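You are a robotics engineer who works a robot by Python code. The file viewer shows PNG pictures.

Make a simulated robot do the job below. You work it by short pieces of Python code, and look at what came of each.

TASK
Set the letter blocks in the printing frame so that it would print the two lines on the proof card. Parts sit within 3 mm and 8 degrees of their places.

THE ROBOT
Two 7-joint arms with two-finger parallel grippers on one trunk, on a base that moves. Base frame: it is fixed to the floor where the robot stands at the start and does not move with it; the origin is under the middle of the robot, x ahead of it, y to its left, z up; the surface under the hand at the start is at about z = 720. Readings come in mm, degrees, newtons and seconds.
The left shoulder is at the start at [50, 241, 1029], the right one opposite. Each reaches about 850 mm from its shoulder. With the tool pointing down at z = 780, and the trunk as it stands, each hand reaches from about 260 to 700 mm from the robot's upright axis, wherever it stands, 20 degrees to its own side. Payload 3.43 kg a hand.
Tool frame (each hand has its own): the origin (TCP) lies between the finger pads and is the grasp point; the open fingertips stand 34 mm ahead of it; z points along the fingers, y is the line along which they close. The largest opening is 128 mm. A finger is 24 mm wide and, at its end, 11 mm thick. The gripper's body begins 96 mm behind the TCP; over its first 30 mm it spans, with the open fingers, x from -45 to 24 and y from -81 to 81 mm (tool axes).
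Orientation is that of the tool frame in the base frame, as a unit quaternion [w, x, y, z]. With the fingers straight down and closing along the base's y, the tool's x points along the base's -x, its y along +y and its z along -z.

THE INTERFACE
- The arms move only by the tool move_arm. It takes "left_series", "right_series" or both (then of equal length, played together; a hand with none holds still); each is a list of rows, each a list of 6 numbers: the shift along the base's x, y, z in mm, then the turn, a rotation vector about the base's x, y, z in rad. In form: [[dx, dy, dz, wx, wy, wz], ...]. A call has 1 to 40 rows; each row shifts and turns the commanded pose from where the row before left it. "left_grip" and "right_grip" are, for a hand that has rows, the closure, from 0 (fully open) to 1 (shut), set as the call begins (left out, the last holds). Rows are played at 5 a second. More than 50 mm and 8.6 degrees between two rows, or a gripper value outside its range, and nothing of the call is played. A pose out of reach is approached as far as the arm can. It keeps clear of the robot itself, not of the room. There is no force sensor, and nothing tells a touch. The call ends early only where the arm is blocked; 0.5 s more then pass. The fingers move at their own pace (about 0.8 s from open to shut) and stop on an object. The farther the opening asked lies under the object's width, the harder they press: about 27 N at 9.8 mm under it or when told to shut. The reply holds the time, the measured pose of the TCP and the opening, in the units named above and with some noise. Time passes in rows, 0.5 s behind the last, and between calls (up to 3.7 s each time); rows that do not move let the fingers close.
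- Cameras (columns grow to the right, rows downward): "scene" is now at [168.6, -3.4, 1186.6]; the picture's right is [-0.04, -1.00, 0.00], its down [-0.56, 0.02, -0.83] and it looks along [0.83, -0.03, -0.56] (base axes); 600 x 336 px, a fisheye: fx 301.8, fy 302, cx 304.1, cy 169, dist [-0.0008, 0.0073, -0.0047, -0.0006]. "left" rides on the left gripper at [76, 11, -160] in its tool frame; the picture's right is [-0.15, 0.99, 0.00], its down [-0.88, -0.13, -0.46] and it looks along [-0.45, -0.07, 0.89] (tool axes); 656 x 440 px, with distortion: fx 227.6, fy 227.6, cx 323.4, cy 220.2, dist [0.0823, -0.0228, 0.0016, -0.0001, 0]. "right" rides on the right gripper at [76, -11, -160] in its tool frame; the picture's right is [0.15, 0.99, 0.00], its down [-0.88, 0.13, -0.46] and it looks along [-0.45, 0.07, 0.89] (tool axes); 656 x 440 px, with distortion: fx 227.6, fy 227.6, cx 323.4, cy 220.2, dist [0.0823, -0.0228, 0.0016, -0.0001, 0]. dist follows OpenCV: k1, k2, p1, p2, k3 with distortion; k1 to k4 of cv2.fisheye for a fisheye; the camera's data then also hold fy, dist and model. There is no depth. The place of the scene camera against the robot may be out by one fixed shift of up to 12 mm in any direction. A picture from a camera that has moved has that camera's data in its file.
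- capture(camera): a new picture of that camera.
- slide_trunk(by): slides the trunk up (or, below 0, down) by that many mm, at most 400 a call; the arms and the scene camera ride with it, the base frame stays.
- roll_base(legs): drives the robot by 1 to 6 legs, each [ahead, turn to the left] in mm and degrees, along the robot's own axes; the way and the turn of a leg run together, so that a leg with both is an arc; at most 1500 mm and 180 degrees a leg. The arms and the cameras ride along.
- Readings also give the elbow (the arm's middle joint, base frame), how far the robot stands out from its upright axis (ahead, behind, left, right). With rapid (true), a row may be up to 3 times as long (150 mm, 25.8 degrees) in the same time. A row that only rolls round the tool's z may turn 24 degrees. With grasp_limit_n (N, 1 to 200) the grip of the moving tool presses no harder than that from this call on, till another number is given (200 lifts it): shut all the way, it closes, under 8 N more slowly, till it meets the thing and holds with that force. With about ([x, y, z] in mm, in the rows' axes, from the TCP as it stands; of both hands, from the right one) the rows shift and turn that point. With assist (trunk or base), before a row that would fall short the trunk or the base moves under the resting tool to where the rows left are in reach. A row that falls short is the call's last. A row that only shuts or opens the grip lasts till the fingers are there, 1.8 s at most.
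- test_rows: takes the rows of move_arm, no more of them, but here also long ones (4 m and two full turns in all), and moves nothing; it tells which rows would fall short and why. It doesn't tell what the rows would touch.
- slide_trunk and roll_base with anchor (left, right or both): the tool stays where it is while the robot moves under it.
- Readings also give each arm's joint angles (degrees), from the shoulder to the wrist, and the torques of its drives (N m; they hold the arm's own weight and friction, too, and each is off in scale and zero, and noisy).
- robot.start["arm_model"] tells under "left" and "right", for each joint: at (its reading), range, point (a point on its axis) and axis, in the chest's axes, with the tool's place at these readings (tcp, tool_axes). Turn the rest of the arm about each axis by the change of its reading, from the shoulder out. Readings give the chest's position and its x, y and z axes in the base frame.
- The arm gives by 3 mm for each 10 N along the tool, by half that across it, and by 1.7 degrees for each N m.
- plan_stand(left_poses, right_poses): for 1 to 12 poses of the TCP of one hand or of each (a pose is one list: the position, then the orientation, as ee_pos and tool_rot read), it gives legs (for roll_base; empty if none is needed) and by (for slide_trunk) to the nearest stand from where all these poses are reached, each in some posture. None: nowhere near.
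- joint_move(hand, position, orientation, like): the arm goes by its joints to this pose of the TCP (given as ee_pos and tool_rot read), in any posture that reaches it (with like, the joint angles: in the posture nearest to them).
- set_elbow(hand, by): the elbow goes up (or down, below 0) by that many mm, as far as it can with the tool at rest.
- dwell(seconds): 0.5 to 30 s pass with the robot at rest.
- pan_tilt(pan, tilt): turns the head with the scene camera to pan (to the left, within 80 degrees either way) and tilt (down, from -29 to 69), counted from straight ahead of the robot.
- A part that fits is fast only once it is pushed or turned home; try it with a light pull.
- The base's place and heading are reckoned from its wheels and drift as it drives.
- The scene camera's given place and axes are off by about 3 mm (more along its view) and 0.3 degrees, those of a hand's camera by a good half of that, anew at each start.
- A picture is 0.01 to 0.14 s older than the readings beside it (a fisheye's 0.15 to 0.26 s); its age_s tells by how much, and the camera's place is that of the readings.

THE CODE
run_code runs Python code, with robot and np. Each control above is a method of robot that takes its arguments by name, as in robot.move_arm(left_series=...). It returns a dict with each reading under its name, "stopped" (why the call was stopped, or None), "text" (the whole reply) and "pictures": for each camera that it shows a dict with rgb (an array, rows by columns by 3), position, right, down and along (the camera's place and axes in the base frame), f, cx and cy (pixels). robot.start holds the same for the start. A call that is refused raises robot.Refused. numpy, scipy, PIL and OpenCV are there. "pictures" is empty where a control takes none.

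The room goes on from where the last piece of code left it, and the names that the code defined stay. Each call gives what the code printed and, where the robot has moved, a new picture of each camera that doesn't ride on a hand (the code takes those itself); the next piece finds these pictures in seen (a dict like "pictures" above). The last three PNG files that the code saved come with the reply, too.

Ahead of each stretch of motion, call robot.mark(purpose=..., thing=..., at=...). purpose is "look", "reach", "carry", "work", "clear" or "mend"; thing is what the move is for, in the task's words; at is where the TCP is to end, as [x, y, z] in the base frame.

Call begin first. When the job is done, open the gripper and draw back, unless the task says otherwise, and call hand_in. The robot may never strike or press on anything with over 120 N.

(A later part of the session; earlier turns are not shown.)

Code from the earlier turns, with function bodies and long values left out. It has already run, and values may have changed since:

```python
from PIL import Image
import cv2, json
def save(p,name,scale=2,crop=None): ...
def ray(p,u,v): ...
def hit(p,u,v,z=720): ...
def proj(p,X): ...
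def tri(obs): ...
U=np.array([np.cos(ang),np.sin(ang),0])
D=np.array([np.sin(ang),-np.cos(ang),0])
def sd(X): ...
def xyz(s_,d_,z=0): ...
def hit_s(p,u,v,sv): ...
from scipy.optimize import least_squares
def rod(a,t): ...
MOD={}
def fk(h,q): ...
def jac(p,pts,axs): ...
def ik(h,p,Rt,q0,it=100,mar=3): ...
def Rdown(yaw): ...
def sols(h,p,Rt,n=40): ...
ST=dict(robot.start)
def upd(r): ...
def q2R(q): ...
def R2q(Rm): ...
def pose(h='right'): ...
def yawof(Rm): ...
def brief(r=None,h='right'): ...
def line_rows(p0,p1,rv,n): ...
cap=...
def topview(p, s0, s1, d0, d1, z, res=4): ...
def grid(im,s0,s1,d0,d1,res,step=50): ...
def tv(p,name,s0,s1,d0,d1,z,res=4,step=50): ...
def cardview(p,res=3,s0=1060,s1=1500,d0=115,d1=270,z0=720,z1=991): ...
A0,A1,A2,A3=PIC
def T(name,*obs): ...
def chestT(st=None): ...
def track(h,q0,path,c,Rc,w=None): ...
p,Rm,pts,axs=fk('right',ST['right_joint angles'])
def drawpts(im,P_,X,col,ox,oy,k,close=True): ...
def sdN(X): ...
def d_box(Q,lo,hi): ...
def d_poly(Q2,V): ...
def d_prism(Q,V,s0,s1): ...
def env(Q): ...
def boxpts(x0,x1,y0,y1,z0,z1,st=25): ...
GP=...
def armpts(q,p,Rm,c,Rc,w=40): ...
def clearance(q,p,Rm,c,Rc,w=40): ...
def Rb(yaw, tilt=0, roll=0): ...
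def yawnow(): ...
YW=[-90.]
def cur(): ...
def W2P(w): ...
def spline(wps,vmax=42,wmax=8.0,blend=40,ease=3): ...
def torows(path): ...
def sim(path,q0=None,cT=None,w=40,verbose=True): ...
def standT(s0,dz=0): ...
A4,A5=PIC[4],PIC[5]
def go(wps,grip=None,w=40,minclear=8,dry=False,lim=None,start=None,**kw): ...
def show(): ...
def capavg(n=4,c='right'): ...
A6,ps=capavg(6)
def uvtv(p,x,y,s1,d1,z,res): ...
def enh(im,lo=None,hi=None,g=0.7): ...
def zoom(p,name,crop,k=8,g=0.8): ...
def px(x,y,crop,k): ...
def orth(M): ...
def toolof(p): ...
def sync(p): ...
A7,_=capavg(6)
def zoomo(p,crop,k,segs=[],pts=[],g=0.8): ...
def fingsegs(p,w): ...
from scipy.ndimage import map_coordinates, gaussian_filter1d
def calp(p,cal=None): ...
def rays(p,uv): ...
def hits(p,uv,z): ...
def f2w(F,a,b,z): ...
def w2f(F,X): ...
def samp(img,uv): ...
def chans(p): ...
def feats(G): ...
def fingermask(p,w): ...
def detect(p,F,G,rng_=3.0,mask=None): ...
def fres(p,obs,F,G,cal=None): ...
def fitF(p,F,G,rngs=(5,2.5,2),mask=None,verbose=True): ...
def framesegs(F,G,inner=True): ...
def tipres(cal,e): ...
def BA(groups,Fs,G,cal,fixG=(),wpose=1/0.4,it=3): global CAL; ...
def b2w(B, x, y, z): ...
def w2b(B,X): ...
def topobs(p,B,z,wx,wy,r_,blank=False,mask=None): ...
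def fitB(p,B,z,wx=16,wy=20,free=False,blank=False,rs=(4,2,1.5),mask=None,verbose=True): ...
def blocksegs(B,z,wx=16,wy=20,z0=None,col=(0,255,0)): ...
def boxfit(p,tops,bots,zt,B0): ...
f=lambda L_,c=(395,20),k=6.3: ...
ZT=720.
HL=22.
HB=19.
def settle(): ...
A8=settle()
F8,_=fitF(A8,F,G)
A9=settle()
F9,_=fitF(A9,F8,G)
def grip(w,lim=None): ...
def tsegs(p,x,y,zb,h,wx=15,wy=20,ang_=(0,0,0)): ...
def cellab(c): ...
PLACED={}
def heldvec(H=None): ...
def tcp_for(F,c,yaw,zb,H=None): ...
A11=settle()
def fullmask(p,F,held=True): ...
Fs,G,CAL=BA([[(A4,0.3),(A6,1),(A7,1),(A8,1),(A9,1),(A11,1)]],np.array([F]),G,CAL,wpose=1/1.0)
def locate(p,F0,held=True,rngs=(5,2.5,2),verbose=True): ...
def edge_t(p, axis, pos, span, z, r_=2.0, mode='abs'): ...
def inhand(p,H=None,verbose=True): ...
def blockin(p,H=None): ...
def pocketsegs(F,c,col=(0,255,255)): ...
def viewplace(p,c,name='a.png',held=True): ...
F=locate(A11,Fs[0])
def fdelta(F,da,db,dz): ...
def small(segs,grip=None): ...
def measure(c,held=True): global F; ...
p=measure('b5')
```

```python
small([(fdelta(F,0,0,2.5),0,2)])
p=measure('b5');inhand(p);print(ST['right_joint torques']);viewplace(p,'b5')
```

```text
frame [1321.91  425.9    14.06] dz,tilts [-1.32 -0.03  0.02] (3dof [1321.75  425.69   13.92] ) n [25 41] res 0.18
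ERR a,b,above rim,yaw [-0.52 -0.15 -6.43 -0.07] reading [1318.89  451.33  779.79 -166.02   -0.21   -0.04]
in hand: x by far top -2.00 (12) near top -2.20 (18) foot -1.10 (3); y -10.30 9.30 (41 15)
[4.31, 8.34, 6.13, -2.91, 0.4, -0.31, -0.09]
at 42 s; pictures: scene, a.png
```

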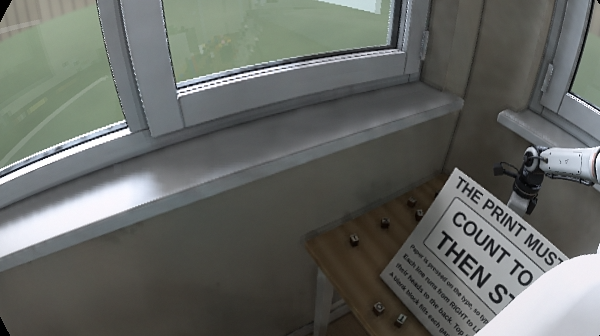

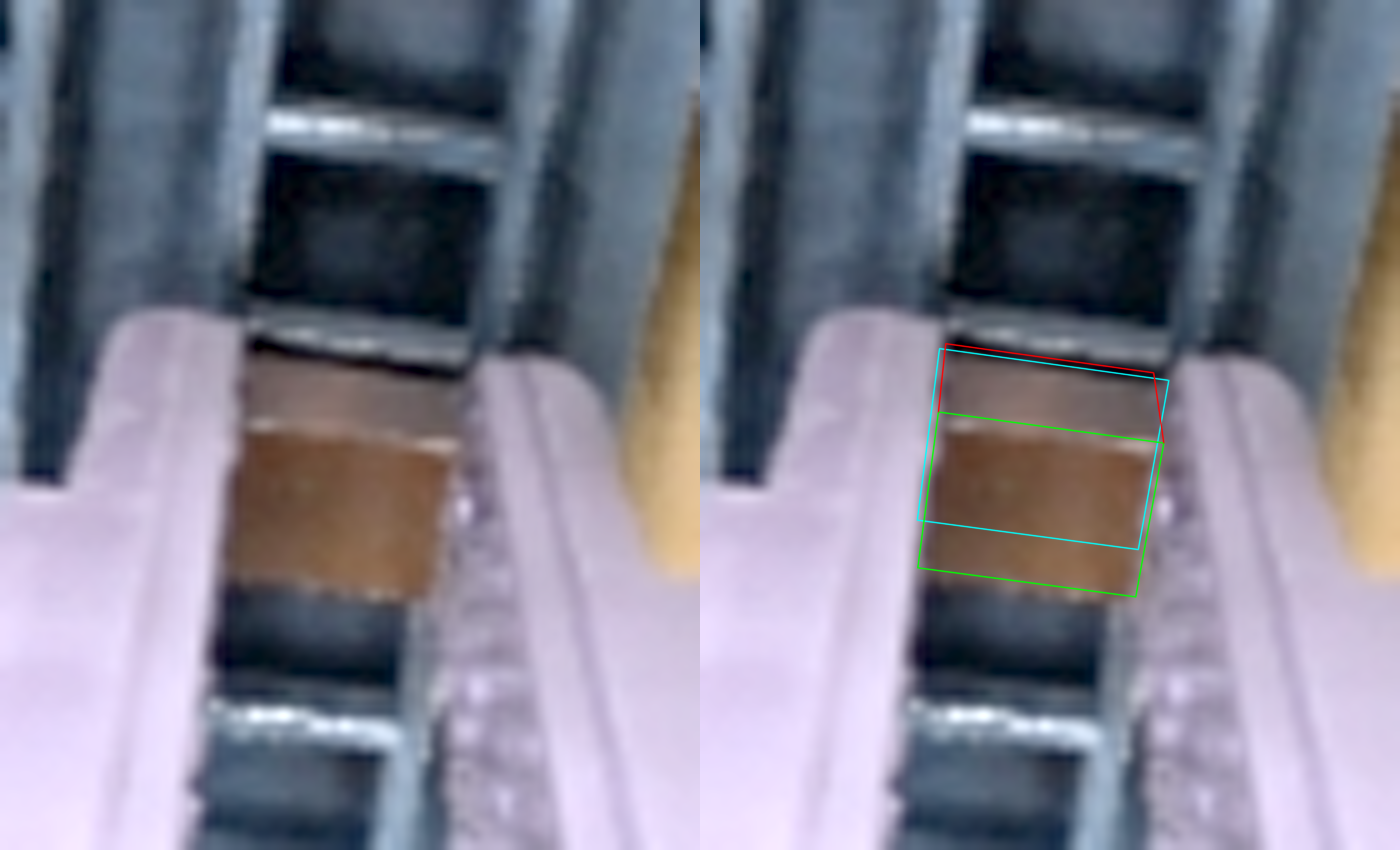

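```python
robot.mark(purpose="carry",thing="blank block into the back row's first gap",at=xyz(1319,451,775).tolist())
small([(fdelta(F,0.3,0,-6.3),0,3)])
p=measure('b5');print(ST['right_joint torques'])
robot.mark(purpose="clear",thing="blank block",at=xyz(1319,451,800).tolist())
grip(34)
PLACED['b5']=HB
p=settle();F=locate(p,F);viewplace(p,'b5',held=False)
# wrist outline on the scene pictures
def wristsegs(st,h,r=33,hl=36):
    c,Rc=chestT(st);_,_,pts,axs=fk(h,st[h+'_joint angles']);Rt=q2R(st[h+'_tool_rot']);W=np.array(st[h+'_ee_pos'])-236*Rt[:,2];a=Rc@axs[5];e1=Rt[:,2];e2=np.cross(a,e1)
    th=np.linspace(0,6.29,40)[:,None]
    out=[(W+sg*hl*a+r*(np.cos(th)*e1+np.sin(th)*e2),(255,0,0)) for sg in(-1,1)]
    w=st[h+'_gripper_width']/2
    out+=[(np.array(st[h+'_ee_pos'])+np.array([(12,sg*w,34),(-12,sg*w,34),(-12,sg*(w+11),34),(12,sg*(w+11),34),(12,sg*w,34)])@Rt.T,(0,255,0)) for sg in(-1,1)]
    out+=[(np.array(st[h+'_ee_pos'])+np.array([(38*np.cos(t_),38*np.sin(t_),-185) for t_ in np.linspace(0,6.29,30)])@Rt.T,(255,255,0))]
    return out
def shifted(p,dv): return dict(p,position=p['position']+dv)
S1=cap('scene')
dv=np.array([0,0,-8.])
Image.fromarray(np.hstack([zoomo(shifted(A3,dv),(480,0,600,200),5,wristsegs(A3['st'],'right')),zoomo(shifted(S1,dv),(485,100,565,225),8,wristsegs(S1['st'],'right'))])).save('b.png')
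```

```text
frame [1321.51  424.98   14.1 ] dz,tilts [-2.18 -0.    0.01] (3dof [1321.23  424.61   13.84] ) n [25 38] res 0.14
ERR a,b,above rim,yaw [ -0.47   0.52 -11.18  -0.14] reading [1318.69  450.82  775.9  -166.04   -0.25   -0.32]
[3.67, 7.26, 5.56, -0.92, 0.79, -0.32, -0.03]
grip t 44.1 w 33.5 None
frame [1321.81  425.62   14.02] dz,tilts [-0.44 -0.01  0.06] (3dof [1321.75  425.56   13.97] ) n [28 35] res 0.15
at 44 s; pictures: scene, a.png, b.png
```

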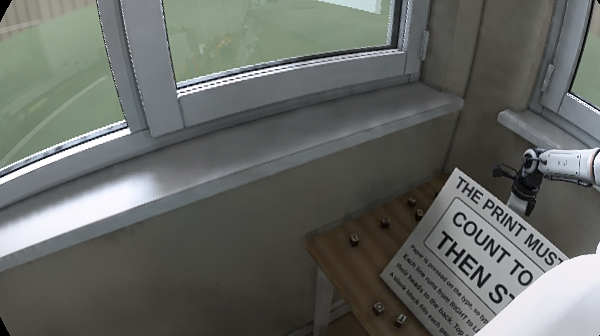

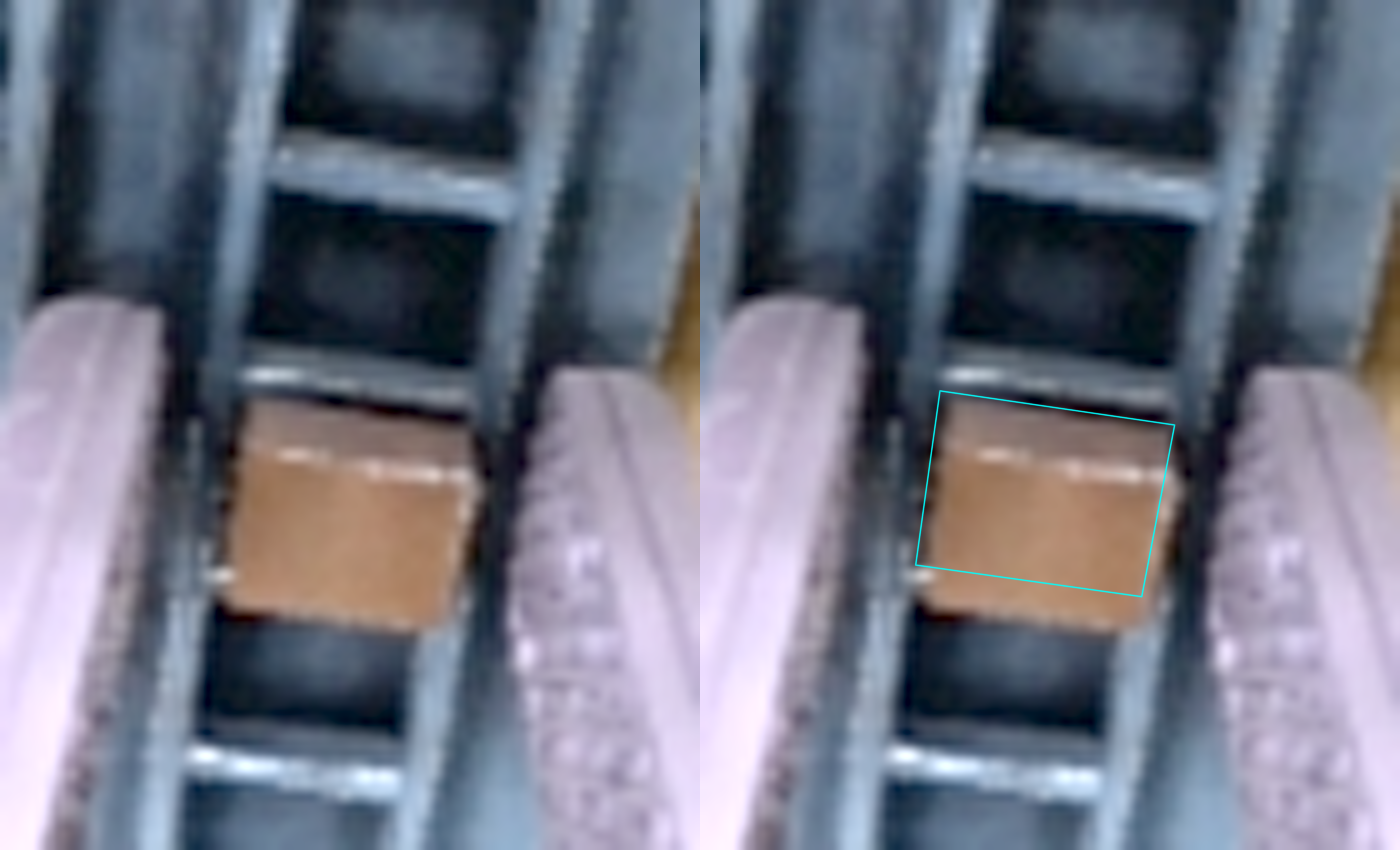

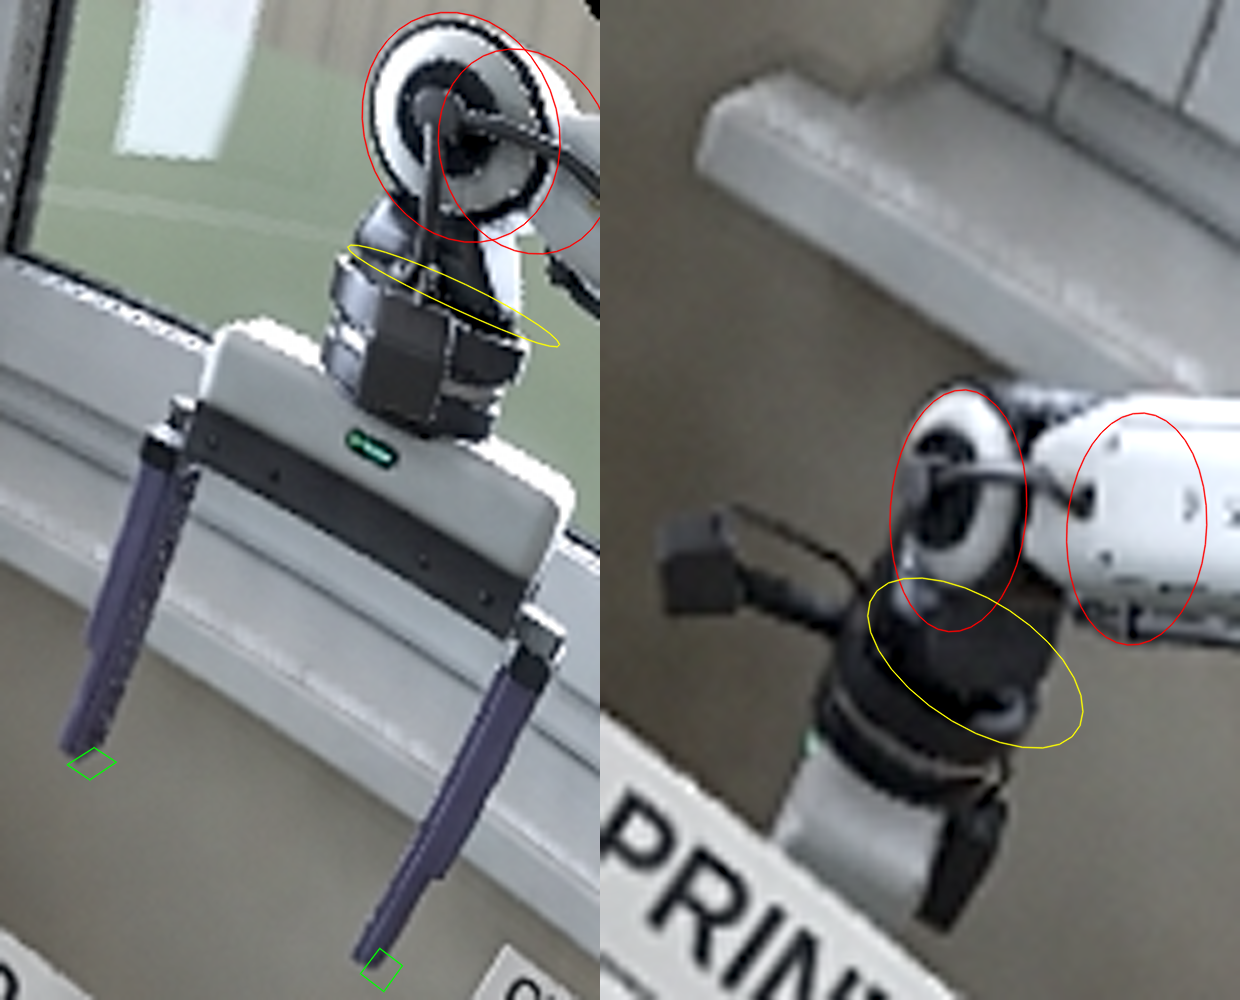

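```python
print(blockin(p),cellab('b5'),p['cur'])
p2=dict(p,tool=p['tool2'])
Xc=sd(f2w(F,*cellab('b5'),0));Bx=fitB(p2,(Xc[0],Xc[1],-180+F[2]),G[1]+HB,15,20,blank=True,rs=(2,1.2),free=True)
print('seated at',w2f(F,xyz(Bx[0],Bx[1]))[0][:2]-cellab('b5'),Bx[2]+180-F[2])
import matplotlib; matplotlib.use('Agg'); import matplotlib.pyplot as plt
fig,axs=plt.subplots(3,1,figsize=(13,10))
for pp,Fp,lab in [(A11,A11['F'],'A11'),(p,F,'now'),(A8,F8,'A8'),(A6,Fs[0],'A6')]:
    q=calp(pp);ch=chans(pp);aa=np.arange(-125,125,0.1);T_,L_=np.meshgrid(aa,G[4]+np.linspace(-7,7,15))
    uv=proj(q,f2w(Fp,T_,L_,G[0]).reshape(-1,3));pr=samp(ch['b'],uv).reshape(T_.shape).mean(0);ca=w2f(Fp,q['position'])[0]
    axs[0].plot(aa,pr/np.percentile(pr,90),label=lab+str(ca[:2].round()))
    bb=np.arange(-45,45,0.1);T_,L_=np.meshgrid(bb,np.concatenate([(i-4.5)*G[2]+np.linspace(-4,4,5) for i in ((7,8) if lab!='A8' else (0,1))]))
    uv=proj(q,f2w(Fp,L_,T_,G[0]).reshape(-1,3));pr=samp(ch['b'],uv).reshape(T_.shape).mean(0);axs[2].plot(bb,pr/np.percentile(pr,90))
    axs[1].plot(aa,samp(ch['b'],proj(q,f2w(Fp,*np.meshgrid(aa,G[4]+np.linspace(-7,7,15)),G[0]).reshape(-1,3))).reshape(15,-1).mean(0))
axs[0].legend();axs[0].set_xlim(35,105);axs[1].set_xlim(-105,-35);axs[0].set_ylim(0,1.6);axs[1].set_ylim(0,120)
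for i in range(11): axs[0].axvline((i-5)*G[2],c='k',lw=.5);axs[1].axvline((i-5)*G[2],c='k',lw=.5)
for b in (G[3],G[4]):
    for sg in(-1,1): axs[2].axvline(b+sg*G[5],c='k',lw=.5);axs[2].axvline(b+sg*10,c='r',lw=.5)
plt.tight_layout();plt.savefig('a.png',dpi=100);plt.close()
```

```text
(array([ -8.44,  23.52, 725.66]), np.float64(0.4111840718066162)) (np.float64(-9.757036552195338), np.float64(24.108119439699944)) [1320.16  450.23  772.2  -165.57    0.15   -0.05]
block [1317.73  451.94 -166.66   15.91   20.63] n 18 res 0.06
seated at [-0.58  0.44] -0.6794107264770002
Traceback (most recent call last):
  File "code43", line 6, in <module>
    import matplotlib; matplotlib.use('Agg'); import matplotlib.pyplot as plt
    ^^^^^^^^^^^^^^^^^
ModuleNotFoundError: No module named 'matplotlib'
at 44 s; pictures: none, as the robot has not moved
```

```python
def plot(curves,xr,vl=[],H=330,Wd=1400):
    im=np.full((H,Wd,3),255,np.uint8);cols=[(255,0,0),(0,150,0),(0,0,255),(200,0,200)]
    X=lambda x:(np.array(x)-xr[0])/(xr[1]-xr[0])*Wd
    for x in np.arange(np.ceil(xr[0]),xr[1]): cv2.line(im,(int(X(x)),H-8),(int(X(x)),H),(0,0,0),1)
    for v,c in vl: cv2.line(im,(int(X(v)),0),(int(X(v)),H),c,1)
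    for (x,y),c in zip(curves,cols):
        m=(x>xr[0])&(x<xr[1]);y=y[m]/np.percentile(y[m],95)
        cv2.polylines(im,[np.c_[X(x[m]),H-y*H*0.75].astype(np.int32)],False,c,1,cv2.LINE_AA)
    return im
ca_=[];cb_=[]
for pp,Fp,lab in [(A11,A11['F'],'A11'),(p,F,'now'),(A8,F8,'A8'),(A9,F9,'A9')]:
    q=calp(pp);ch=chans(pp);aa=np.arange(-125,125,0.1);T_,L_=np.meshgrid(aa,G[4]+np.linspace(-7,7,15))
    ca_.append((aa,samp(ch['b'],proj(q,f2w(Fp,T_,L_,G[0]).reshape(-1,3))).reshape(T_.shape).mean(0)));print(lab,w2f(Fp,q['position'])[0])
    bb=np.arange(-45,45,0.1);T_,L_=np.meshgrid(bb,np.concatenate([(i-4.5)*G[2]+np.linspace(-4,4,5) for i in ((7,8) if lab in('A11','now') else (0,1))]))
    cb_.append((bb,samp(ch['b'],proj(q,f2w(Fp,L_,T_,G[0]).reshape(-1,3))).reshape(T_.shape).mean(0)))
va=[((i-5)*G[2],(0,0,0)) for i in range(11)]+[((i-4.5)*G[2]+sg*7.5,(255,150,0)) for i in range(10) for sg in(-1,1)]
vb=[(b+sg*G[5],(0,0,0)) for b in G[3:5] for sg in(-1,1)]+[(b+sg*10,(255,150,0)) for b in G[3:5] for sg in(-1,1)]
Image.fromarray(np.vstack([plot(ca_[:2],(33,103),va),plot(ca_[2:],(-103,-33),va),plot(cb_,(-40,44),vb)])).save('a.png')
```

```text
A11 [ 64.71  15.37 952.7 ]
now [ 66.73  11.22 934.49]
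A8 [-175.15  -25.98  927.11]
A9 [-231.32   11.67  928.49]
at 44 s; pictures: a.png
```

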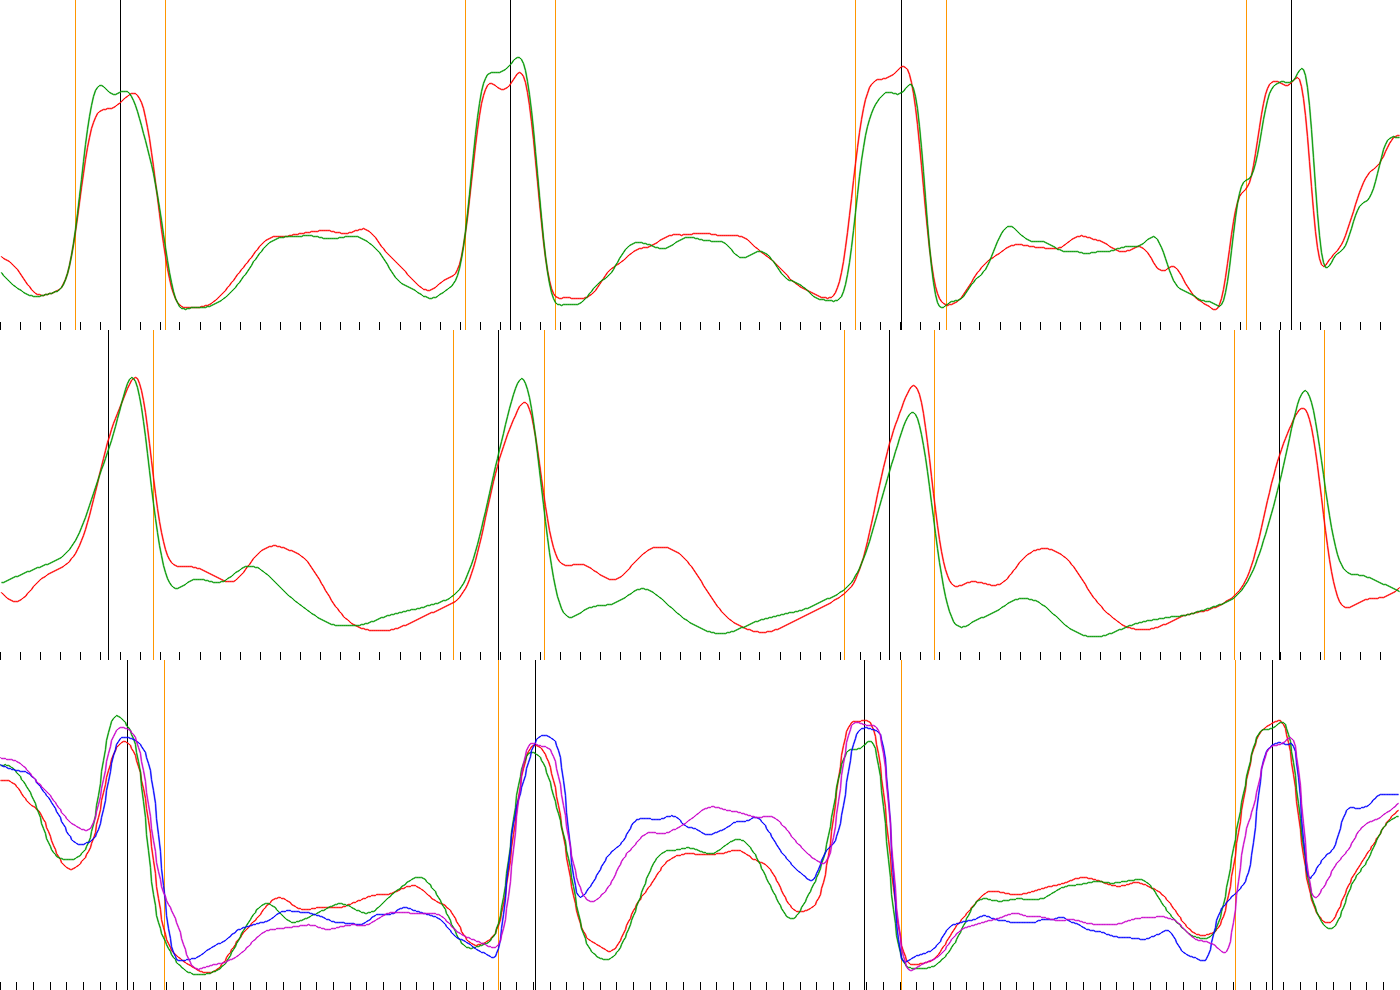

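```python
import time
HW=[1.55,1.55]
def feats(G):
    zr,zp,pt,bB,bF,hb,La,Lb=G;out=[]
    for ri,(n,bc) in enumerate([(12,bB),(10,bF)]):
        for i in range(n+1):
            for db in (-4.5,4.5):
                for sg in(-1,1): out.append(('wall',0,(i-n/2)*pt+sg*HW[0],bc+db,zr,ri,i,sg))
        for i in range(n):
            for s2_ in (-1,1):
                for sg in(-1,1): out.append(('wall',1,(i+.5-n/2)*pt,bc+s2_*hb+sg*HW[1],zr,ri,i,sg))
    for a in np.linspace(-120,120,13):
        for sg in (-1,1): out.append(('edge',1,a,sg*Lb,zp,2,0,sg))
    for b in np.linspace(-42,42,8):
        for sg in (-1,1): out.append(('edge',0,sg*La,b,zp,2,0,sg))
    return out
def detect(p,F,G,rng_=3.0,mask=None):
    q=calp(p);ch=chans(p);obs=[]
    if mask is None: mask=fingermask(p,p['st']['right_gripper_width'])
    tt=np.arange(-rng_-0.8,rng_+0.81,0.2);ll=np.linspace(-3,3,7);cam=w2f(F,q['position'])[0];T_,L_=np.meshgrid(tt,ll)
    for k,(kind,ax,a,b,z,ri,i,sg) in enumerate(feats(G)):
        if sg*(cam[ax]-(a if ax==0 else b))>(2 if kind=='wall' else -3): continue
        X=f2w(F,a+(T_ if ax==0 else L_),b+(L_ if ax==0 else T_),z);uv=proj(q,X.reshape(-1,3))
        if uv.min()<1 or uv[:,0].max()>654 or uv[:,1].max()>438: continue
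        if mask[uv[:,1].astype(int),uv[:,0].astype(int)].any(): continue
        pr=samp(ch['b'],uv).reshape(T_.shape).mean(0)
        if kind=='edge': pr=pr-samp(ch['r'],uv).reshape(T_.shape).mean(0)
        sc=-sg*gaussian_filter1d(pr,2,order=1,mode='nearest')
        j=4+sc[4:-4].argmax()
        if j in(4,len(sc)-5) or sc[j]<=0: continue
        dj=0.5*(sc[j-1]-sc[j+1])/(sc[j-1]-2*sc[j]+sc[j+1]);off=tt[j]+0.2*dj
        obs.append((k,*proj(q,f2w(F,a+(off if ax==0 else 0),b+(0 if ax==0 else off),z).reshape(1,3))[0]))
    return np.array(obs)
def fitF(p,F,G,rngs=(5,2,1.2),mask=None,verbose=True):
    F=np.array(F,float)
    for r_ in rngs:
        obs=detect(p,F,G,r_,mask);so=least_squares(lambda x:fres(p,obs,x,G),F,loss='soft_l1',f_scale=0.2);F=so.x
    if verbose: print('frame',F.round(2),'n',len(obs),'med res',np.median(abs(so.fun)).round(2))
    return F,obs
def BA2(views,Fv,it=2,wz=0.25/0.8):
    # every view has its own frame pose; views of one stand are tied loosely
    global G,CAL,HW
    for _ in range(it):
        obs=[fitF(p,Fv[i],G,(2,1.2),mask=p.get('mask'),verbose=False)[1] for i,(gi,p) in enumerate(views)]
        gs=np.array([g for g,_ in views])
        def un(x): return x[:8],x[8:14],x[14],x[15:17],x[17:].reshape(-1,4)
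        def res(x):
            global HW
            G_,c_,e,hw,Fv_=un(x);HW=list(hw)
            r_=[fres(dict(p,tool=(p['tool'][0]+[0,0,Fv_[i,3]],p['tool'][1])),o,Fv_[i,:3],G_,c_) for i,((gi,p),o) in enumerate(zip(views,obs))]
            tie=[((Fv_[gs==g,:3]-Fv_[gs==g,:3].mean(0))/[1,1,0.1]*0.25).ravel() for g in set(gs)]
            return np.concatenate(r_+tie+[tipres(c_,e),c_[:3]/1.5*0.25,c_[3:]/0.15*0.25,Fv_[:,3]*wz])
        so=least_squares(res,np.r_[G,CAL,1.5,HW,np.c_[Fv,np.zeros(len(Fv))].ravel()],loss='soft_l1',f_scale=0.25,max_nfev=12)
        G,CAL,e,hw,Fv_=un(so.x);HW=list(hw);Fv=Fv_[:,:3]
    print('G',G,'cal',CAL,'e',e,'hw',hw,'med',np.median(abs(so.fun)));print(Fv_);return Fv
Gold,CALold=G.copy(),CAL.copy()
plast=p;views=[(0,A6),(0,A7),(0,A8),(0,A9),(0,A11),(0,plast)]
t0=time.time();Fv=BA2(views,np.array([Fs[0],Fs[0],F8,F9,A11['F'],plast['F']]));print(time.time()-t0)
for pp,Fp in [(A11,Fv[4]),(plast,Fv[5]),(A7,Fv[1])]:
    F_,obs=fitF(pp,Fp,G,(1.2,),mask=pp.get('mask'));fs=feats(G);r_=fres(pp,obs,F_,G)
    print([(round(fs[int(k)][2]),fs[int(k)][5],round(float(x),2)) for k,x in zip(obs[:,0],r_) if fs[int(k)][1]==0])
```

```text
G [739.7  729.81  19.4   23.83 -19.96  12.22 134.35  51.81] cal [-1.75 -0.5  -1.51 -0.15 -0.06  0.08] e 1.5032995091725077 hw [1.51 1.56] med 0.07620564792240003
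[[1322.86  424.71   13.95   -0.39]
 [1322.29  425.01   14.01   -0.27]
 [1320.15  425.16   13.9     0.66]
 [1321.75  425.88   13.84   -0.15]
 [1320.82  425.72   13.95    0.46]
 [1321.68  425.59   13.91   -0.15]]
8.725781202316284
frame [1320.86  425.77   13.99] n 75 med res 0.09
[(-79, 0, 0.4), (-60, 0, -0.0), (-40, 0, 0.27), (18, 0, 0.02), (18, 0, 0.27), (37, 0, 0.04), (37, 0, -0.01), (57, 0, -0.07), (57, 0, -0.0), (79, 0, 0.0), (79, 0, -0.07), (99, 0, -0.17), (99, 0, -0.05), (118, 0, -0.28), (118, 0, -0.21), (-2, 1, 0.22), (-2, 1, -0.02), (18, 1, 0.16), (18, 1, 0.26), (37, 1, -0.17), (37, 1, 0.04), (57, 1, -0.02), (57, 1, -0.03), (79, 1, -0.05), (79, 1, 0.09), (99, 1, -0.14), (99, 1, -0.15)]
frame [1321.66  425.58   13.9 ] n 71 med res 0.06
[(-79, 0, -0.14), (-60, 0, -0.08), (-60, 0, -0.08), (-40, 0, 0.54), (-40, 0, -0.2), (18, 0, -0.11), (18, 0, 0.05), (37, 0, -0.01), (37, 0, -0.07), (57, 0, 0.02), (57, 0, -0.07), (79, 0, 0.11), (79, 0, 0.08), (99, 0, 0.07), (99, 0, 0.06), (118, 0, 0.02), (118, 0, 0.04), (18, 1, -0.06), (18, 1, 0.0), (37, 1, -0.08), (37, 1, 0.03), (57, 1, -0.05), (57, 1, -0.04), (79, 1, 0.09), (79, 1, 0.11), (99, 1, 0.01), (99, 1, 0.02)]
frame [1322.47  424.98   14.02] n 92 med res 0.07
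[(-115, 0, -0.3), (-95, 0, -0.34), (-76, 0, -0.21), (-57, 0, -0.07), (-37, 0, -0.16), (-18, 0, -0.05), (2, 0, 0.03), (21, 0, 0.03), (21, 0, -0.04), (40, 0, 0.12), (40, 0, 0.01), (60, 0, 0.09), (60, 0, 0.07), (79, 0, 0.03), (79, 0, 0.05), (-95, 1, -0.13), (-95, 1, -0.05), (-76, 1, -0.1), (-76, 1, -0.1), (-57, 1, -0.07), (-57, 1, -0.15), (-37, 1, 0.02), (-37, 1, 0.06), (-18, 1, 0.06), (-18, 1, 0.08), (2, 1, 0.1), (2, 1, -0.01), (21, 1, 0.15), (21, 1, 0.1), (40, 1, 0.2), (40, 1, 0.03), (60, 1, 0.09), (60, 1, 0.05), (79, 1, 0.03), (79, 1, 0.04), (99, 1, -0.01), (99, 1, -0.11), (134, 2, 0.18)]
at 44 s; pictures: none, as the robot has not moved
```

```python
G[0],G[1]=739.8,729.8
FREF=np.array([1322.,425.3,13.93])
def H_(A,u,v,z,k=2): return sd(hit(calp(A),(u+.5)/k-.5,(v+.5)/k-.5,z)).round(1)
print('back edge',[H_(A6,*uv,720) for uv in [(1198,3),(1010,250),(870,437),(781,552)]],[H_(A11,*uv,720) for uv in [(1150,45),(960,290),(775,548)]])
print('card base',[H_(A8,*uv,722) for uv in [(28,465),(871,503)]],[H_(A7,*uv,722) for uv in [(82,320),(831,475)]])
print('gusset foot',H_(A7,266,377,722),H_(A8,220,492,722))
print('clutch',H_(A9,1044,494,722),H_(A9,1303,8,722),H_(A7,1090,427,722))
print('A4 end edge',[H_(A4,*uv,720) for uv in [(880,430),(925,315),(1000,140),(1058,10)]])
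print('A4 card top',[H_(A4,*uv,z) for uv in [(882,316),(27,171)] for z in (980,985,990)])
print('A2 card top',[H_(A2,*uv,z) for uv in [(680,286),(1312,372)] for z in (980,985,990)])
print('A4 sill',[H_(A4,*uv,z) for uv in [(0,598),(130,608)] for z in (1000,1010)],'A2',[H_(A2,*uv,z) for uv in [(0,572),(128,582),(1160,716),(1215,722)] for z in (1000,1010)])
save(A2,'a.png',7,(0,265,110,390));save(A2,'b.png',8,(540,330,656,420));tv(calp(A4),'c.png',1440,1660,90,400,742,3.5)
```

```text
back edge [array([1553.1,  580.8,  720. ]), array([1435.6,  577.6,  720. ]), array([1302.4,  577.2,  720. ]), array([1183.8,  572.5,  720. ])] [array([1504.5,  584. ,  720. ]), array([1407.3,  578.3,  720. ]), array([1235.2,  575.8,  720. ])]
card base [array([1437.2,  310.4,  722. ]), array([1017.7,  303.5,  722. ])] [array([1440.3,  308.9,  722. ]), array([1018.8,  303.3,  722. ])]
gusset foot [1356.7  296.1  722. ] [1355.   297.4  722. ]
clutch [888.5 366.  722. ] [884.7 558.9 722. ] [887.9 367.  722. ]
A4 end edge [array([1631. ,  443.2,  720. ]), array([1626. ,  300.9,  720. ]), array([1624.5,  141.2,  720. ]), array([1626.3,   50.7,  720. ])]
A4 card top [array([1443.2,  268.8,  980. ]), array([1440.6,  268.1,  985. ]), array([1438. ,  267.3,  990. ]), array([1014. ,  261.8,  980. ]), array([1019.5,  261.2,  985. ]), array([1024.9,  260.6,  990. ])]
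A2 card top [array([1019. ,  263.7,  980. ]), array([1018.5,  262.9,  985. ]), array([1018.1,  262.2,  990. ]), array([1381.3,  267.9,  980. ]), array([1373.9,  267.1,  985. ]), array([1366.6,  266.3,  990. ])]
A4 sill [array([ 909.3,  529.4, 1000. ]), array([ 925.4,  517.1, 1010. ]), array([ 989.1,  529.3, 1000. ]), array([1002.,  517., 1010.])] A2 [array([ 610. ,  498.6, 1000. ]), array([ 625.8,  487.4, 1010. ]), array([ 685.9,  498.6, 1000. ]), array([ 698.6,  487.4, 1010. ]), array([1448.5,  541.4, 1000. ]), array([1429.8,  528.4, 1010. ]), array([1495. ,  541.9, 1000. ]), array([1474.5,  528.9, 1010. ])]
at 44 s; pictures: a.png, b.png, c.png
```

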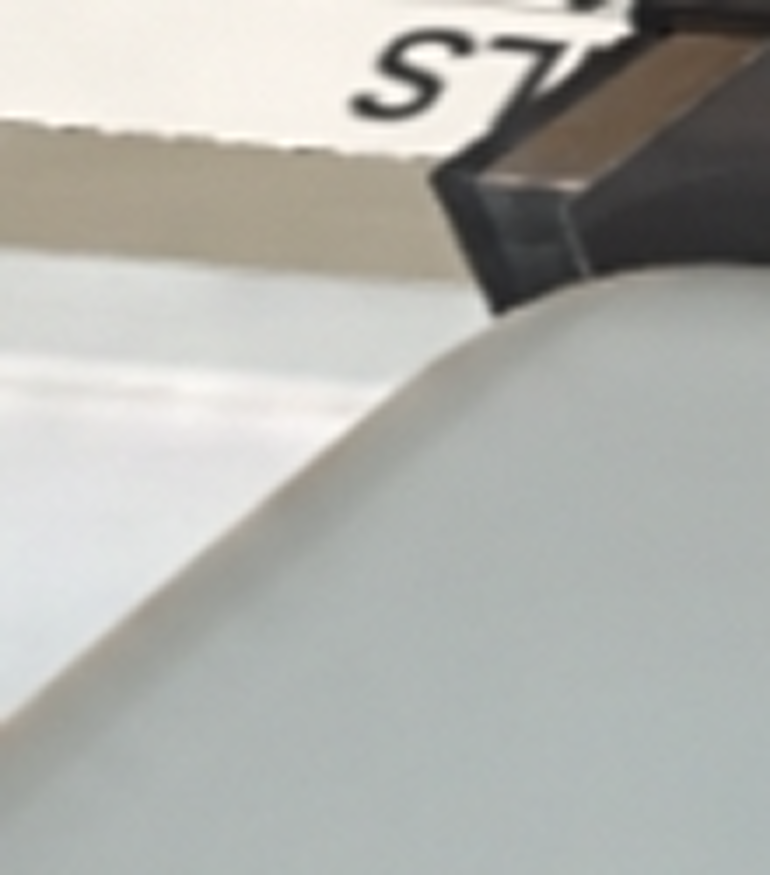

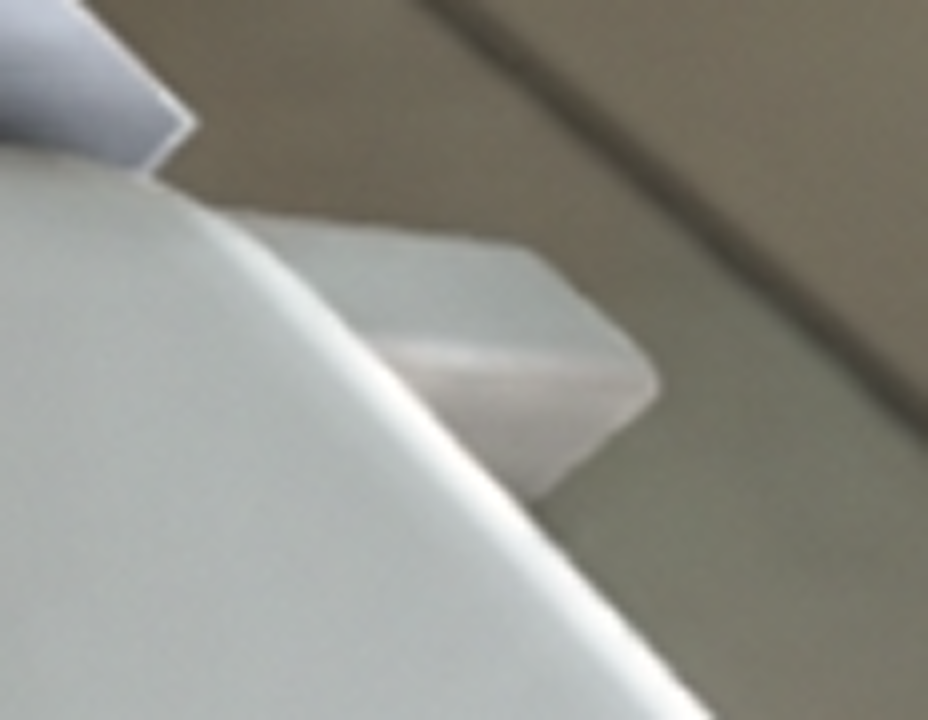

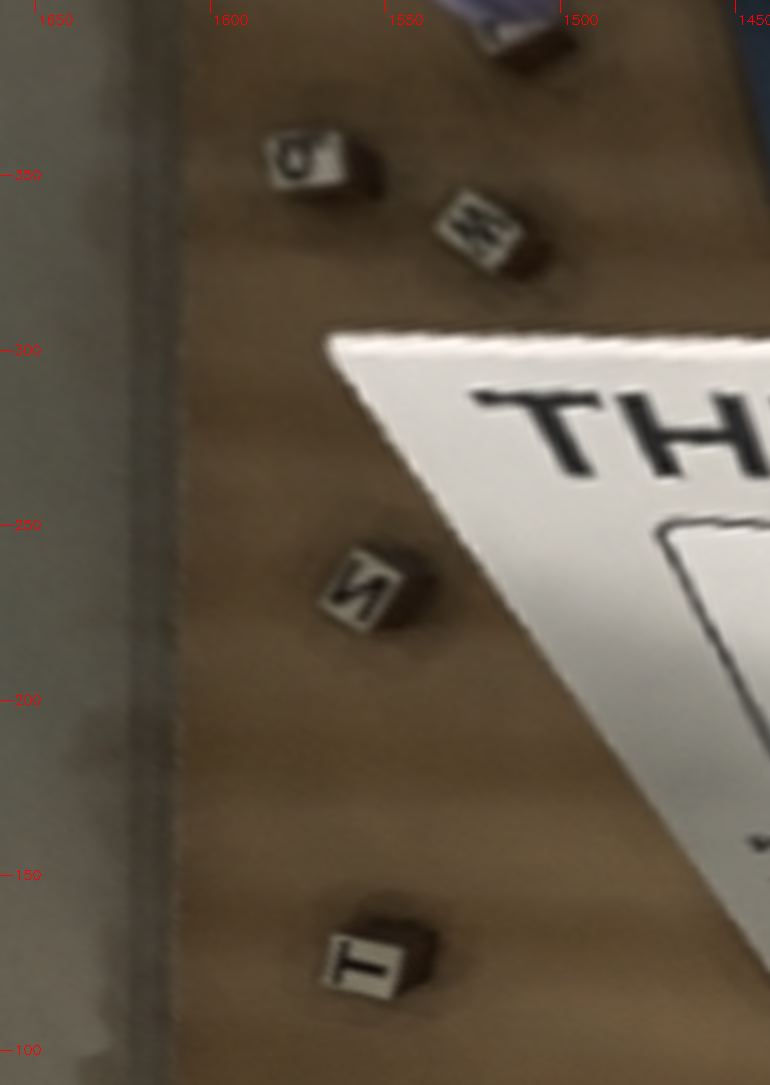

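```python
dv=np.array([0,0,-6.])
a2=calp(A2);a2['position']=a2['position']+U*3.5+D*2.5
for nm,uv2,uv3,uvS in [('low',px(525,247,(540,330),8),(1039/2.5,194/2.5),px(98,162,(485,100),8)),('top',px(660,385,(540,330),8),(1041/2.5,176/2.5),px(108,112,(485,100),8))]:
    X,e=tri([(a2,*uv2),(shifted(A3,dv+U*3.5+D*2.5),*uv3)]);print(nm,sd(X),e)
    X,e=tri([(a2,*uv2),(shifted(S1,dv),*uvS)]);print(nm,sd(X),e)
    X,e=tri([(shifted(A3,dv+U*3.5+D*2.5),*uv3),(shifted(S1,dv),*uvS)]);print(nm,sd(X),e)
X,e=tri([(shifted(A3,dv+U*3.5+D*2.5),966/2.5,156/2.5),(shifted(S1,dv),1158/2.5,252/2.5)]);print('end sill top',sd(X),e)
X,e=tri([(shifted(A3,dv+U*3.5+D*2.5),964/2.5,174/2.5),(shifted(S1,dv),1155/2.5,273/2.5)]);print('end sill low',sd(X),e)
print('end sill by A4',[H_(A4,*uv,z) for uv in [(1025,575),(1312,165)] for z in (1000,1005)])
def toref(Q):
    # bench coords of the present stand -> coords of the reference stand
    th=np.radians(F[2]-FREF[2]);ds=Q[...,0]-F[0];dd=Q[...,1]-F[1];R_=np.array(Q,float).copy()
    R_[...,0]=FREF[0]+ds*np.cos(th)-dd*np.sin(th);R_[...,1]=FREF[1]+ds*np.sin(th)+dd*np.cos(th);return R_
def fromref(B):
    th=np.radians(F[2]-FREF[2]);ds=B[0]-FREF[0];dd=B[1]-FREF[1]
    return np.array([F[0]+ds*np.cos(th)+dd*np.sin(th),F[1]-ds*np.sin(th)+dd*np.cos(th),B[2]+F[2]-FREF[2]])
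```

```text
low [1493.16  542.5  1004.87] [array([3. , 2.3]), array([0.1, 1.1])]
low [1496.9   545.93 1002.92] [array([2.4, 2.6]), array([-0.2,  1.4])]
low [1497.99  547.31 1006.3 ] [array([ 0., -0.]), array([ 0., -0.])]
top [1499.37  548.22 1027.31] [array([2.8, 2.4]), array([0.1, 1. ])]
top [1501.23  549.85 1023.07] [array([0.2, 0.2]), array([-0. ,  0.1])]
top [1499.24  545.61 1028.34] [array([-0.4,  0.8]), array([ 0.5, -1. ])]
end sill top [1590.37  496.93 1031.47] [array([-0.3,  0.7]), array([ 0.4, -0.9])]
end sill low [1584.26  490.9  1009.33] [array([-0.2,  0.6]), array([ 0.4, -0.7])]
end sill by A4 [array([1589.4,  421.2, 1000. ]), array([1583.5,  417.3, 1005. ]), array([1591.9,  179.8, 1000. ]), array([1586. ,  180.8, 1005. ])]
at 44 s; pictures: none, as the robot has not moved
```

```python
def env(Q):
    Q=toref(Q);Qr=Q.copy();Qr[:,1]-=(Q[:,0]-1230)*0.017
    return dict(card=np.minimum(d_prism(Qr,[(106,720),(258,992),(268,988),(118,720)],1016,1443),d_prism(Qr,[(112,720),(222,915),(298,728),(298,720)],1016,1443)),
      clutch=d_prism(Qr,[(362,720),(512,992),(565,992),(565,720)],470,890),
      wall=np.minimum(580-Qr[:,1],1634-Q[:,0]),
      sill=np.minimum(d_box(Qr,(-2000,531,1000),(1501,700,1031)),d_box(Q,(1583,-2000,1000),(1700,500,1033))),
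      pencils=np.minimum(d_box(Q,(432,130,720),(562,175,858)),d_box(Q,(845,100,720),(985,148,820))),
      misc=np.minimum(np.minimum(d_box(Q,(815,225,720),(950,262,785)),d_box(Q,(630,285,720),(770,318,775))),np.minimum(d_box(Q,(150,250,720),(398,345,830)),d_box(Q,(640,40,720),(830,100,765)))))
TH=np.linspace(0,2*np.pi,16,endpoint=False)[:,None]
def armpts(q,p,Rm,c,Rc,w=40):
    _,_,pts,axs=fk('right',q);pts=c+pts@Rc.T;axs=axs@Rc.T
    Fg=np.vstack([boxpts(-12,12,w/2,w/2+12,-96,34,45),boxpts(-12,12,-w/2-12,-w/2,-96,34,45)])
    X=[p+np.vstack([GP,Fg])@Rm.T];rad=[np.zeros(len(X[0]))];nm=['hand']*len(X[0])
    def add(Y,r,name): X.append(Y);rad.append(np.full(len(Y),r));nm.extend([name]*len(Y))
    def capsule(a,b,r,n,name): add(a+(b-a)*np.linspace(0,1,n)[:,None],r,name)
    W=p-236*Rm[:,2];a=axs[5];e1=Rm[:,2];e2=np.cross(a,e1)
    for z in (-165,-182,-200): add(p+z*e1+39*(np.cos(TH)*Rm[:,0]+np.sin(TH)*Rm[:,1]),0,'flange')
    for t in (-36,0,36): add(W+t*a+32*(np.cos(TH)*e1+np.sin(TH)*e2),0,'wrist')
    add(np.array([W+40*a,W-40*a]),8,'wrist')
    u_=(pts[3]-W)/np.linalg.norm(pts[3]-W)
    capsule(W+30*u_,pts[3],42,16,'fore');capsule(pts[3],pts[1],62,10,'upper')
    return np.vstack(X),np.concatenate(rad),nm
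GP=np.vstack([boxpts(-24,24,-72,72,-126,-96),boxpts(-46,-24,-45,45,-160,-96),boxpts(-30,28,-68,68,-160,-126),boxpts(60,100,-30,8,-195,-150),boxpts(30,80,-15,10,-208,-180)])
def spline(wps,vmax=42,wmax=8.0,blend=30,v0=(0.2,0.13),acc=0.16):
    Wp=np.array([np.r_[w,np.zeros(6-len(w))] for w in wps],float)
    def ln(dw): return np.maximum(np.linalg.norm(dw[...,:3],axis=-1)/vmax,np.linalg.norm(dw[...,3:],axis=-1)/wmax)
    pts=[Wp[0]]
    for i in range(1,len(Wp)-1):
        a=Wp[i-1]-Wp[i];b=Wp[i+1]-Wp[i];bl=blend if i in(1,len(Wp)-2) else blend*3
        ta=min(0.5,bl/vmax/max(ln(a),1e-6));tb=min(0.5,bl/vmax/max(ln(b),1e-6))
        for t in np.linspace(0,1,12): pts.append(Wp[i]+a*ta*(1-t)**2+b*tb*t**2)
    pts.append(Wp[-1]);pts=np.array(pts)
    L=np.r_[0,np.cumsum(ln(np.diff(pts,axis=0))+1e-9)];x=np.linspace(0,L[-1],400)
    v=np.minimum(1,np.minimum(np.sqrt(v0[0]**2+2*acc*1.5*x),np.sqrt(v0[1]**2*0.3+2*acc*(L[-1]-x))))
    T_=np.r_[0,np.cumsum(np.diff(x)/(v[1:]+v[:-1])*2)];n=max(1,int(np.ceil(T_[-1])))
    u=np.interp(np.linspace(0,T_[-1],n+1),T_,x)
    return np.stack([np.interp(u,L,pts[:,j]) for j in range(6)],1)
CMD=np.array([1321.0,449.7,772.5,-165.8,0,0]);F=plast['F'].copy()
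def play(path,grip=None,lim=None):
    rows=torows(path);a=dict(right_series=rows)
    if grip is not None: a['right_grip']=float(1-grip/128)
    if lim is not None: a['grasp_limit_n']=lim
    r=upd(robot.move_arm(**a));YW[0]=path[-1][3];CMD[:]=path[-1]
    if r['stopped']: print('STOPPED',r['text']);raise RuntimeError('stopped')
    return r
def go(wps,grip=None,w=34,minclear=8,dry=False,**kw):
    path=spline([CMD.copy()]+list(wps),**kw);q,worst,ok,lm=sim(path,w=w);rows=torows(path)
    t=robot.test_rows(right_series=rows[:40])['text']
    if dry: print(t);return q
    assert worst[0]>=minclear,'too close';assert len(rows)<=40;assert t.startswith('every row is in reach'),t
    r=play(path,grip);show();return r
def steps(segs):
    path=[CMD.copy()]
    for dw,n in segs:
        dw=np.r_[dw,np.zeros(6-len(dw))]
        for i in range(n): path.append(path[-1]+dw/n)
    return play(np.array(path))
def fd(da,db,dz,dyaw=0):
    th=np.radians(F[2]);return np.array([da*np.cos(th)+db*np.sin(th),-da*np.sin(th)+db*np.cos(th),dz,dyaw])
def lean(yaw,ls,ld):
    # tilt, roll that shift the wrist by angles ls (towards +s) and ld (towards +d)
    zt=-(np.tan(np.radians(ls))*U+np.tan(np.radians(ld))*D+[0,0,1]);zt/=np.linalg.norm(zt);v=Rb(yaw).T@zt
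    return np.degrees(np.arctan2(v[0],v[2])),np.degrees(np.arcsin(-v[1]))
def graspw(B,yaw,x,zb,tilt=0,roll=0,dz=0):
    # TCP so that the block's foot centre lies at (x,0,zb) in the tool; with a lean the grip's centre stays over the block
    Rm=Rb(yaw,tilt,roll);X=xyz(B[0],B[1],ZT+17)-Rm@np.array([x,0,zb-17])
    return np.r_[sd(X)+[0,0,dz],yaw,tilt,roll]
def up(w,dz): w=np.array(w,float);w[2]+=dz;return w
def atz(w,z): w=np.array(w,float);w[2]=z;return w
def sim(path,q0=None,cT=None,w=34,verbose=True):
    c,Rc=cT or chestT();q=np.array(q0 if q0 is not None else ST['right_joint angles'],float);worst=(1e9,);lim=(1e9,0);okall=True
    for i in range(len(path)):
        for t in ([1] if i==0 else [.5,1]):
            wv=path[i] if i==0 else path[i-1]+(path[i]-path[i-1])*t
            p,Rm=W2P(wv);q,ok=ik('right',Rc.T@(p-c),Rc.T@Rm,q,30,mar=0);okall&=ok
            cl=clearance(q,p,Rm,c,Rc,w);cl=(float(cl[0]),)+cl[1:]
            if cl[0]<worst[0]: worst=cl+(i,)
        mm=np.minimum(q-MOD['right']['rng'][:,0],MOD['right']['rng'][:,1]-q)
        if mm.min()<lim[0]: lim=(float(round(mm.min(),1)),int(mm.argmin())+1,i)
    if verbose: print(' sim rows',len(path)-1,'ok',okall,'clear',worst,'end',cl,'limit',lim,'q',q.round(),'elb',sd(c+Rc@fk('right',q)[2][3]).round())
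    return q,worst,okall,lim
def show():
    c,Rc=chestT();p,Rm=pose();cl=clearance(ST['right_joint angles'],p,Rm,c,Rc)
    print(' t',ST['t'],'at',cur().round(1),'w',ST['right_gripper_width'],'q',ST['right_joint angles'],'elb',sd(ST['right_elbow']).round(),'chest',sd(c).round(),'clear',float(cl[0]),cl[1:])
def chain(legs,q=None,cT=None,start=None):
    w=CMD.copy() if start is None else np.array(start,float)
    for wps in legs:
        path=spline([w]+list(wps));q,*_=sim(path,q,cT);w=path[-1]
    return q,w
BLK=dict(T1=(1088.3,476.2,-18.6),T2=(966.5,462,147.6),E=(1028.8,401.3,8.5),G=(1023.7,468.8,-92.7),R=(1084,377,175),H=(880,327,90),K2=(966,511,41))
Bt=BLK['T1'];yaw=Bt[2]-180;tl,rl=lean(yaw,0,-2.5);g=graspw(Bt,yaw,-3.5,46.8,tl,rl);print(g)
H1=dict(x=-3.5,y=0,zb=46.8,h=22,tilt=0,blank=False);tg=tcp_for(F,'b4',-360+F[2],G[0]+8,H1);print(tg)
chain([[atz(CMD,802),atz(g,802),up(g,24)],[g],[atz(g,797),(1130,425,797,-235),(1230,425,803,-305),atz(tg,808),tg]])
```

```text
[1091.62  476.02  766.82 -198.6     0.8    -2.37]
[1295.96  456.63  794.6  -345.98    0.      0.  ]
 sim rows 11 ok True clear (21.1, 'sill', 'wrist', 11) end (21.2, 'sill', 'wrist') limit (31.5, 3, 11) q [  46.  112. -115.   72.  -37.   37.  -52.] elb [1039.  268. 1246.]
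 sim rows 3 ok True clear (21.2, 'sill', 'wrist', 0) end (22.1, 'sill', 'wrist') limit (25.8, 3, 3) q [  50.  109. -121.   69.  -34.   35.  -54.] elb [1047.  273. 1229.]
 sim rows 24 ok True clear (3.4, 'sill', 'hand', 15) end (23.6, 'sill', 'hand') limit (25.8, 3, 0) q [-23. 102. -37.  65. -42.  46. 118.] elb [1153.  280. 1228.]
at 44 s; pictures: none, as the robot has not moved
```

```python
JOB={}
def blockview(p,B,z,name='a.png',held=False):
    q=calp(p);u,v=proj(q,xyz(B[0],B[1],z))[0];u=int(np.clip(u,45,610));v=int(np.clip(v,45,395))
    a=zoomo(q,(u-45,v-45,u+45,v+45),7,blocksegs(B,z),g=.7)
    # top view turned so that the letter would be seen as in the frame (head up when B[2] is right)
    xs=np.arange(-21,21,1/15.);X_,Y_=np.meshgrid(xs,-xs);uv=proj(q,b2w(B,-X_,Y_,z).reshape(-1,3)).reshape(X_.shape+(2,)).astype(np.float32)
    b=enh(cv2.remap(p['f32'],uv[...,0],uv[...,1],cv2.INTER_CUBIC))
    Image.fromarray(np.hstack([a,b[:630,:630]])).save(name)
def reach(name,cell,yaw,x,ln=(0,0),vias=(),zt=803,hov=24,what=None,minclear=8,opening=None,first=None):
    blank=name.startswith('K');h=HB if blank else HL;zb=46.0 if blank else 46.8
    B=fromref(BLK[name]);yaw=B[2]+180*round((yaw-B[2])/180);tl,rl=lean(yaw,*ln);g=graspw(B,yaw,x,zb,tl,rl)
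    JOB.clear();JOB.update(name=name,cell=cell,blank=blank,h=h,zb=zb,x=x,ln=ln,B=B,yaw=yaw,what=what or ('blank block' if blank else 'letter block '+name[0]))
    robot.mark(purpose="reach",thing=JOB['what'],at=xyz(*g[:3]).tolist())
    hv=up(g,hov);wps=([atz(CMD,zt)] if first is None else list(first))+list(vias)+([atz(g,zt)] if zt>hv[2]+3 else [])+[hv]
    go(wps,grip=opening,minclear=minclear);return look()
def look(rs=(6,2.5,1.5)):
    p=settle();J=JOB;m=fingermask(p,ST['right_gripper_width']-0)
    B=fitB(p,J['B'],ZT+J['h'],15,20,blank=J['blank'],rs=rs,mask=None);J['B']=B[:3];J['p']=p
    print(' block vs hand',w2b(p['cur'][[0,1,3]],xyz(B[0],B[1]))[0],'yaw',round((B[2]-p['cur'][3]+90)%180-90,1),'cmd-read',(CMD-p['cur'])[:4])
    blockview(p,B,ZT+J['h']);return p
p=reach('T1','b4',-198,-3.5,ln=(0,-2.5))
```

```text
sim rows 11 ok True clear (20.5, 'sill', 'wrist', 11) end (20.5, 'sill', 'wrist') limit (31.4, 3, 11) q [  46.  112. -116.   72.  -37.   38.  -52.] elb [1038.  268. 1246.]
 t 46.7 at [1090.1  477.3  792.4 -198.4    1.1   -2.3] w 33.5 q [50.5, 112.6, -117.5, 71.6, -39.9, 38.6, -51.3] elb [1030.  266. 1244.] chest [1072. -268. 1186.] clear 19.4 ('sill', 'wrist')
block [1088.12  476.25  -17.78   15.     19.53] n 20 res 0.17
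 block vs hand [-1.88 -0.61] yaw 0.6 cmd-read [ 1.8  -0.73  0.26 -0.13]
at 47 s; pictures: scene, a.png
```

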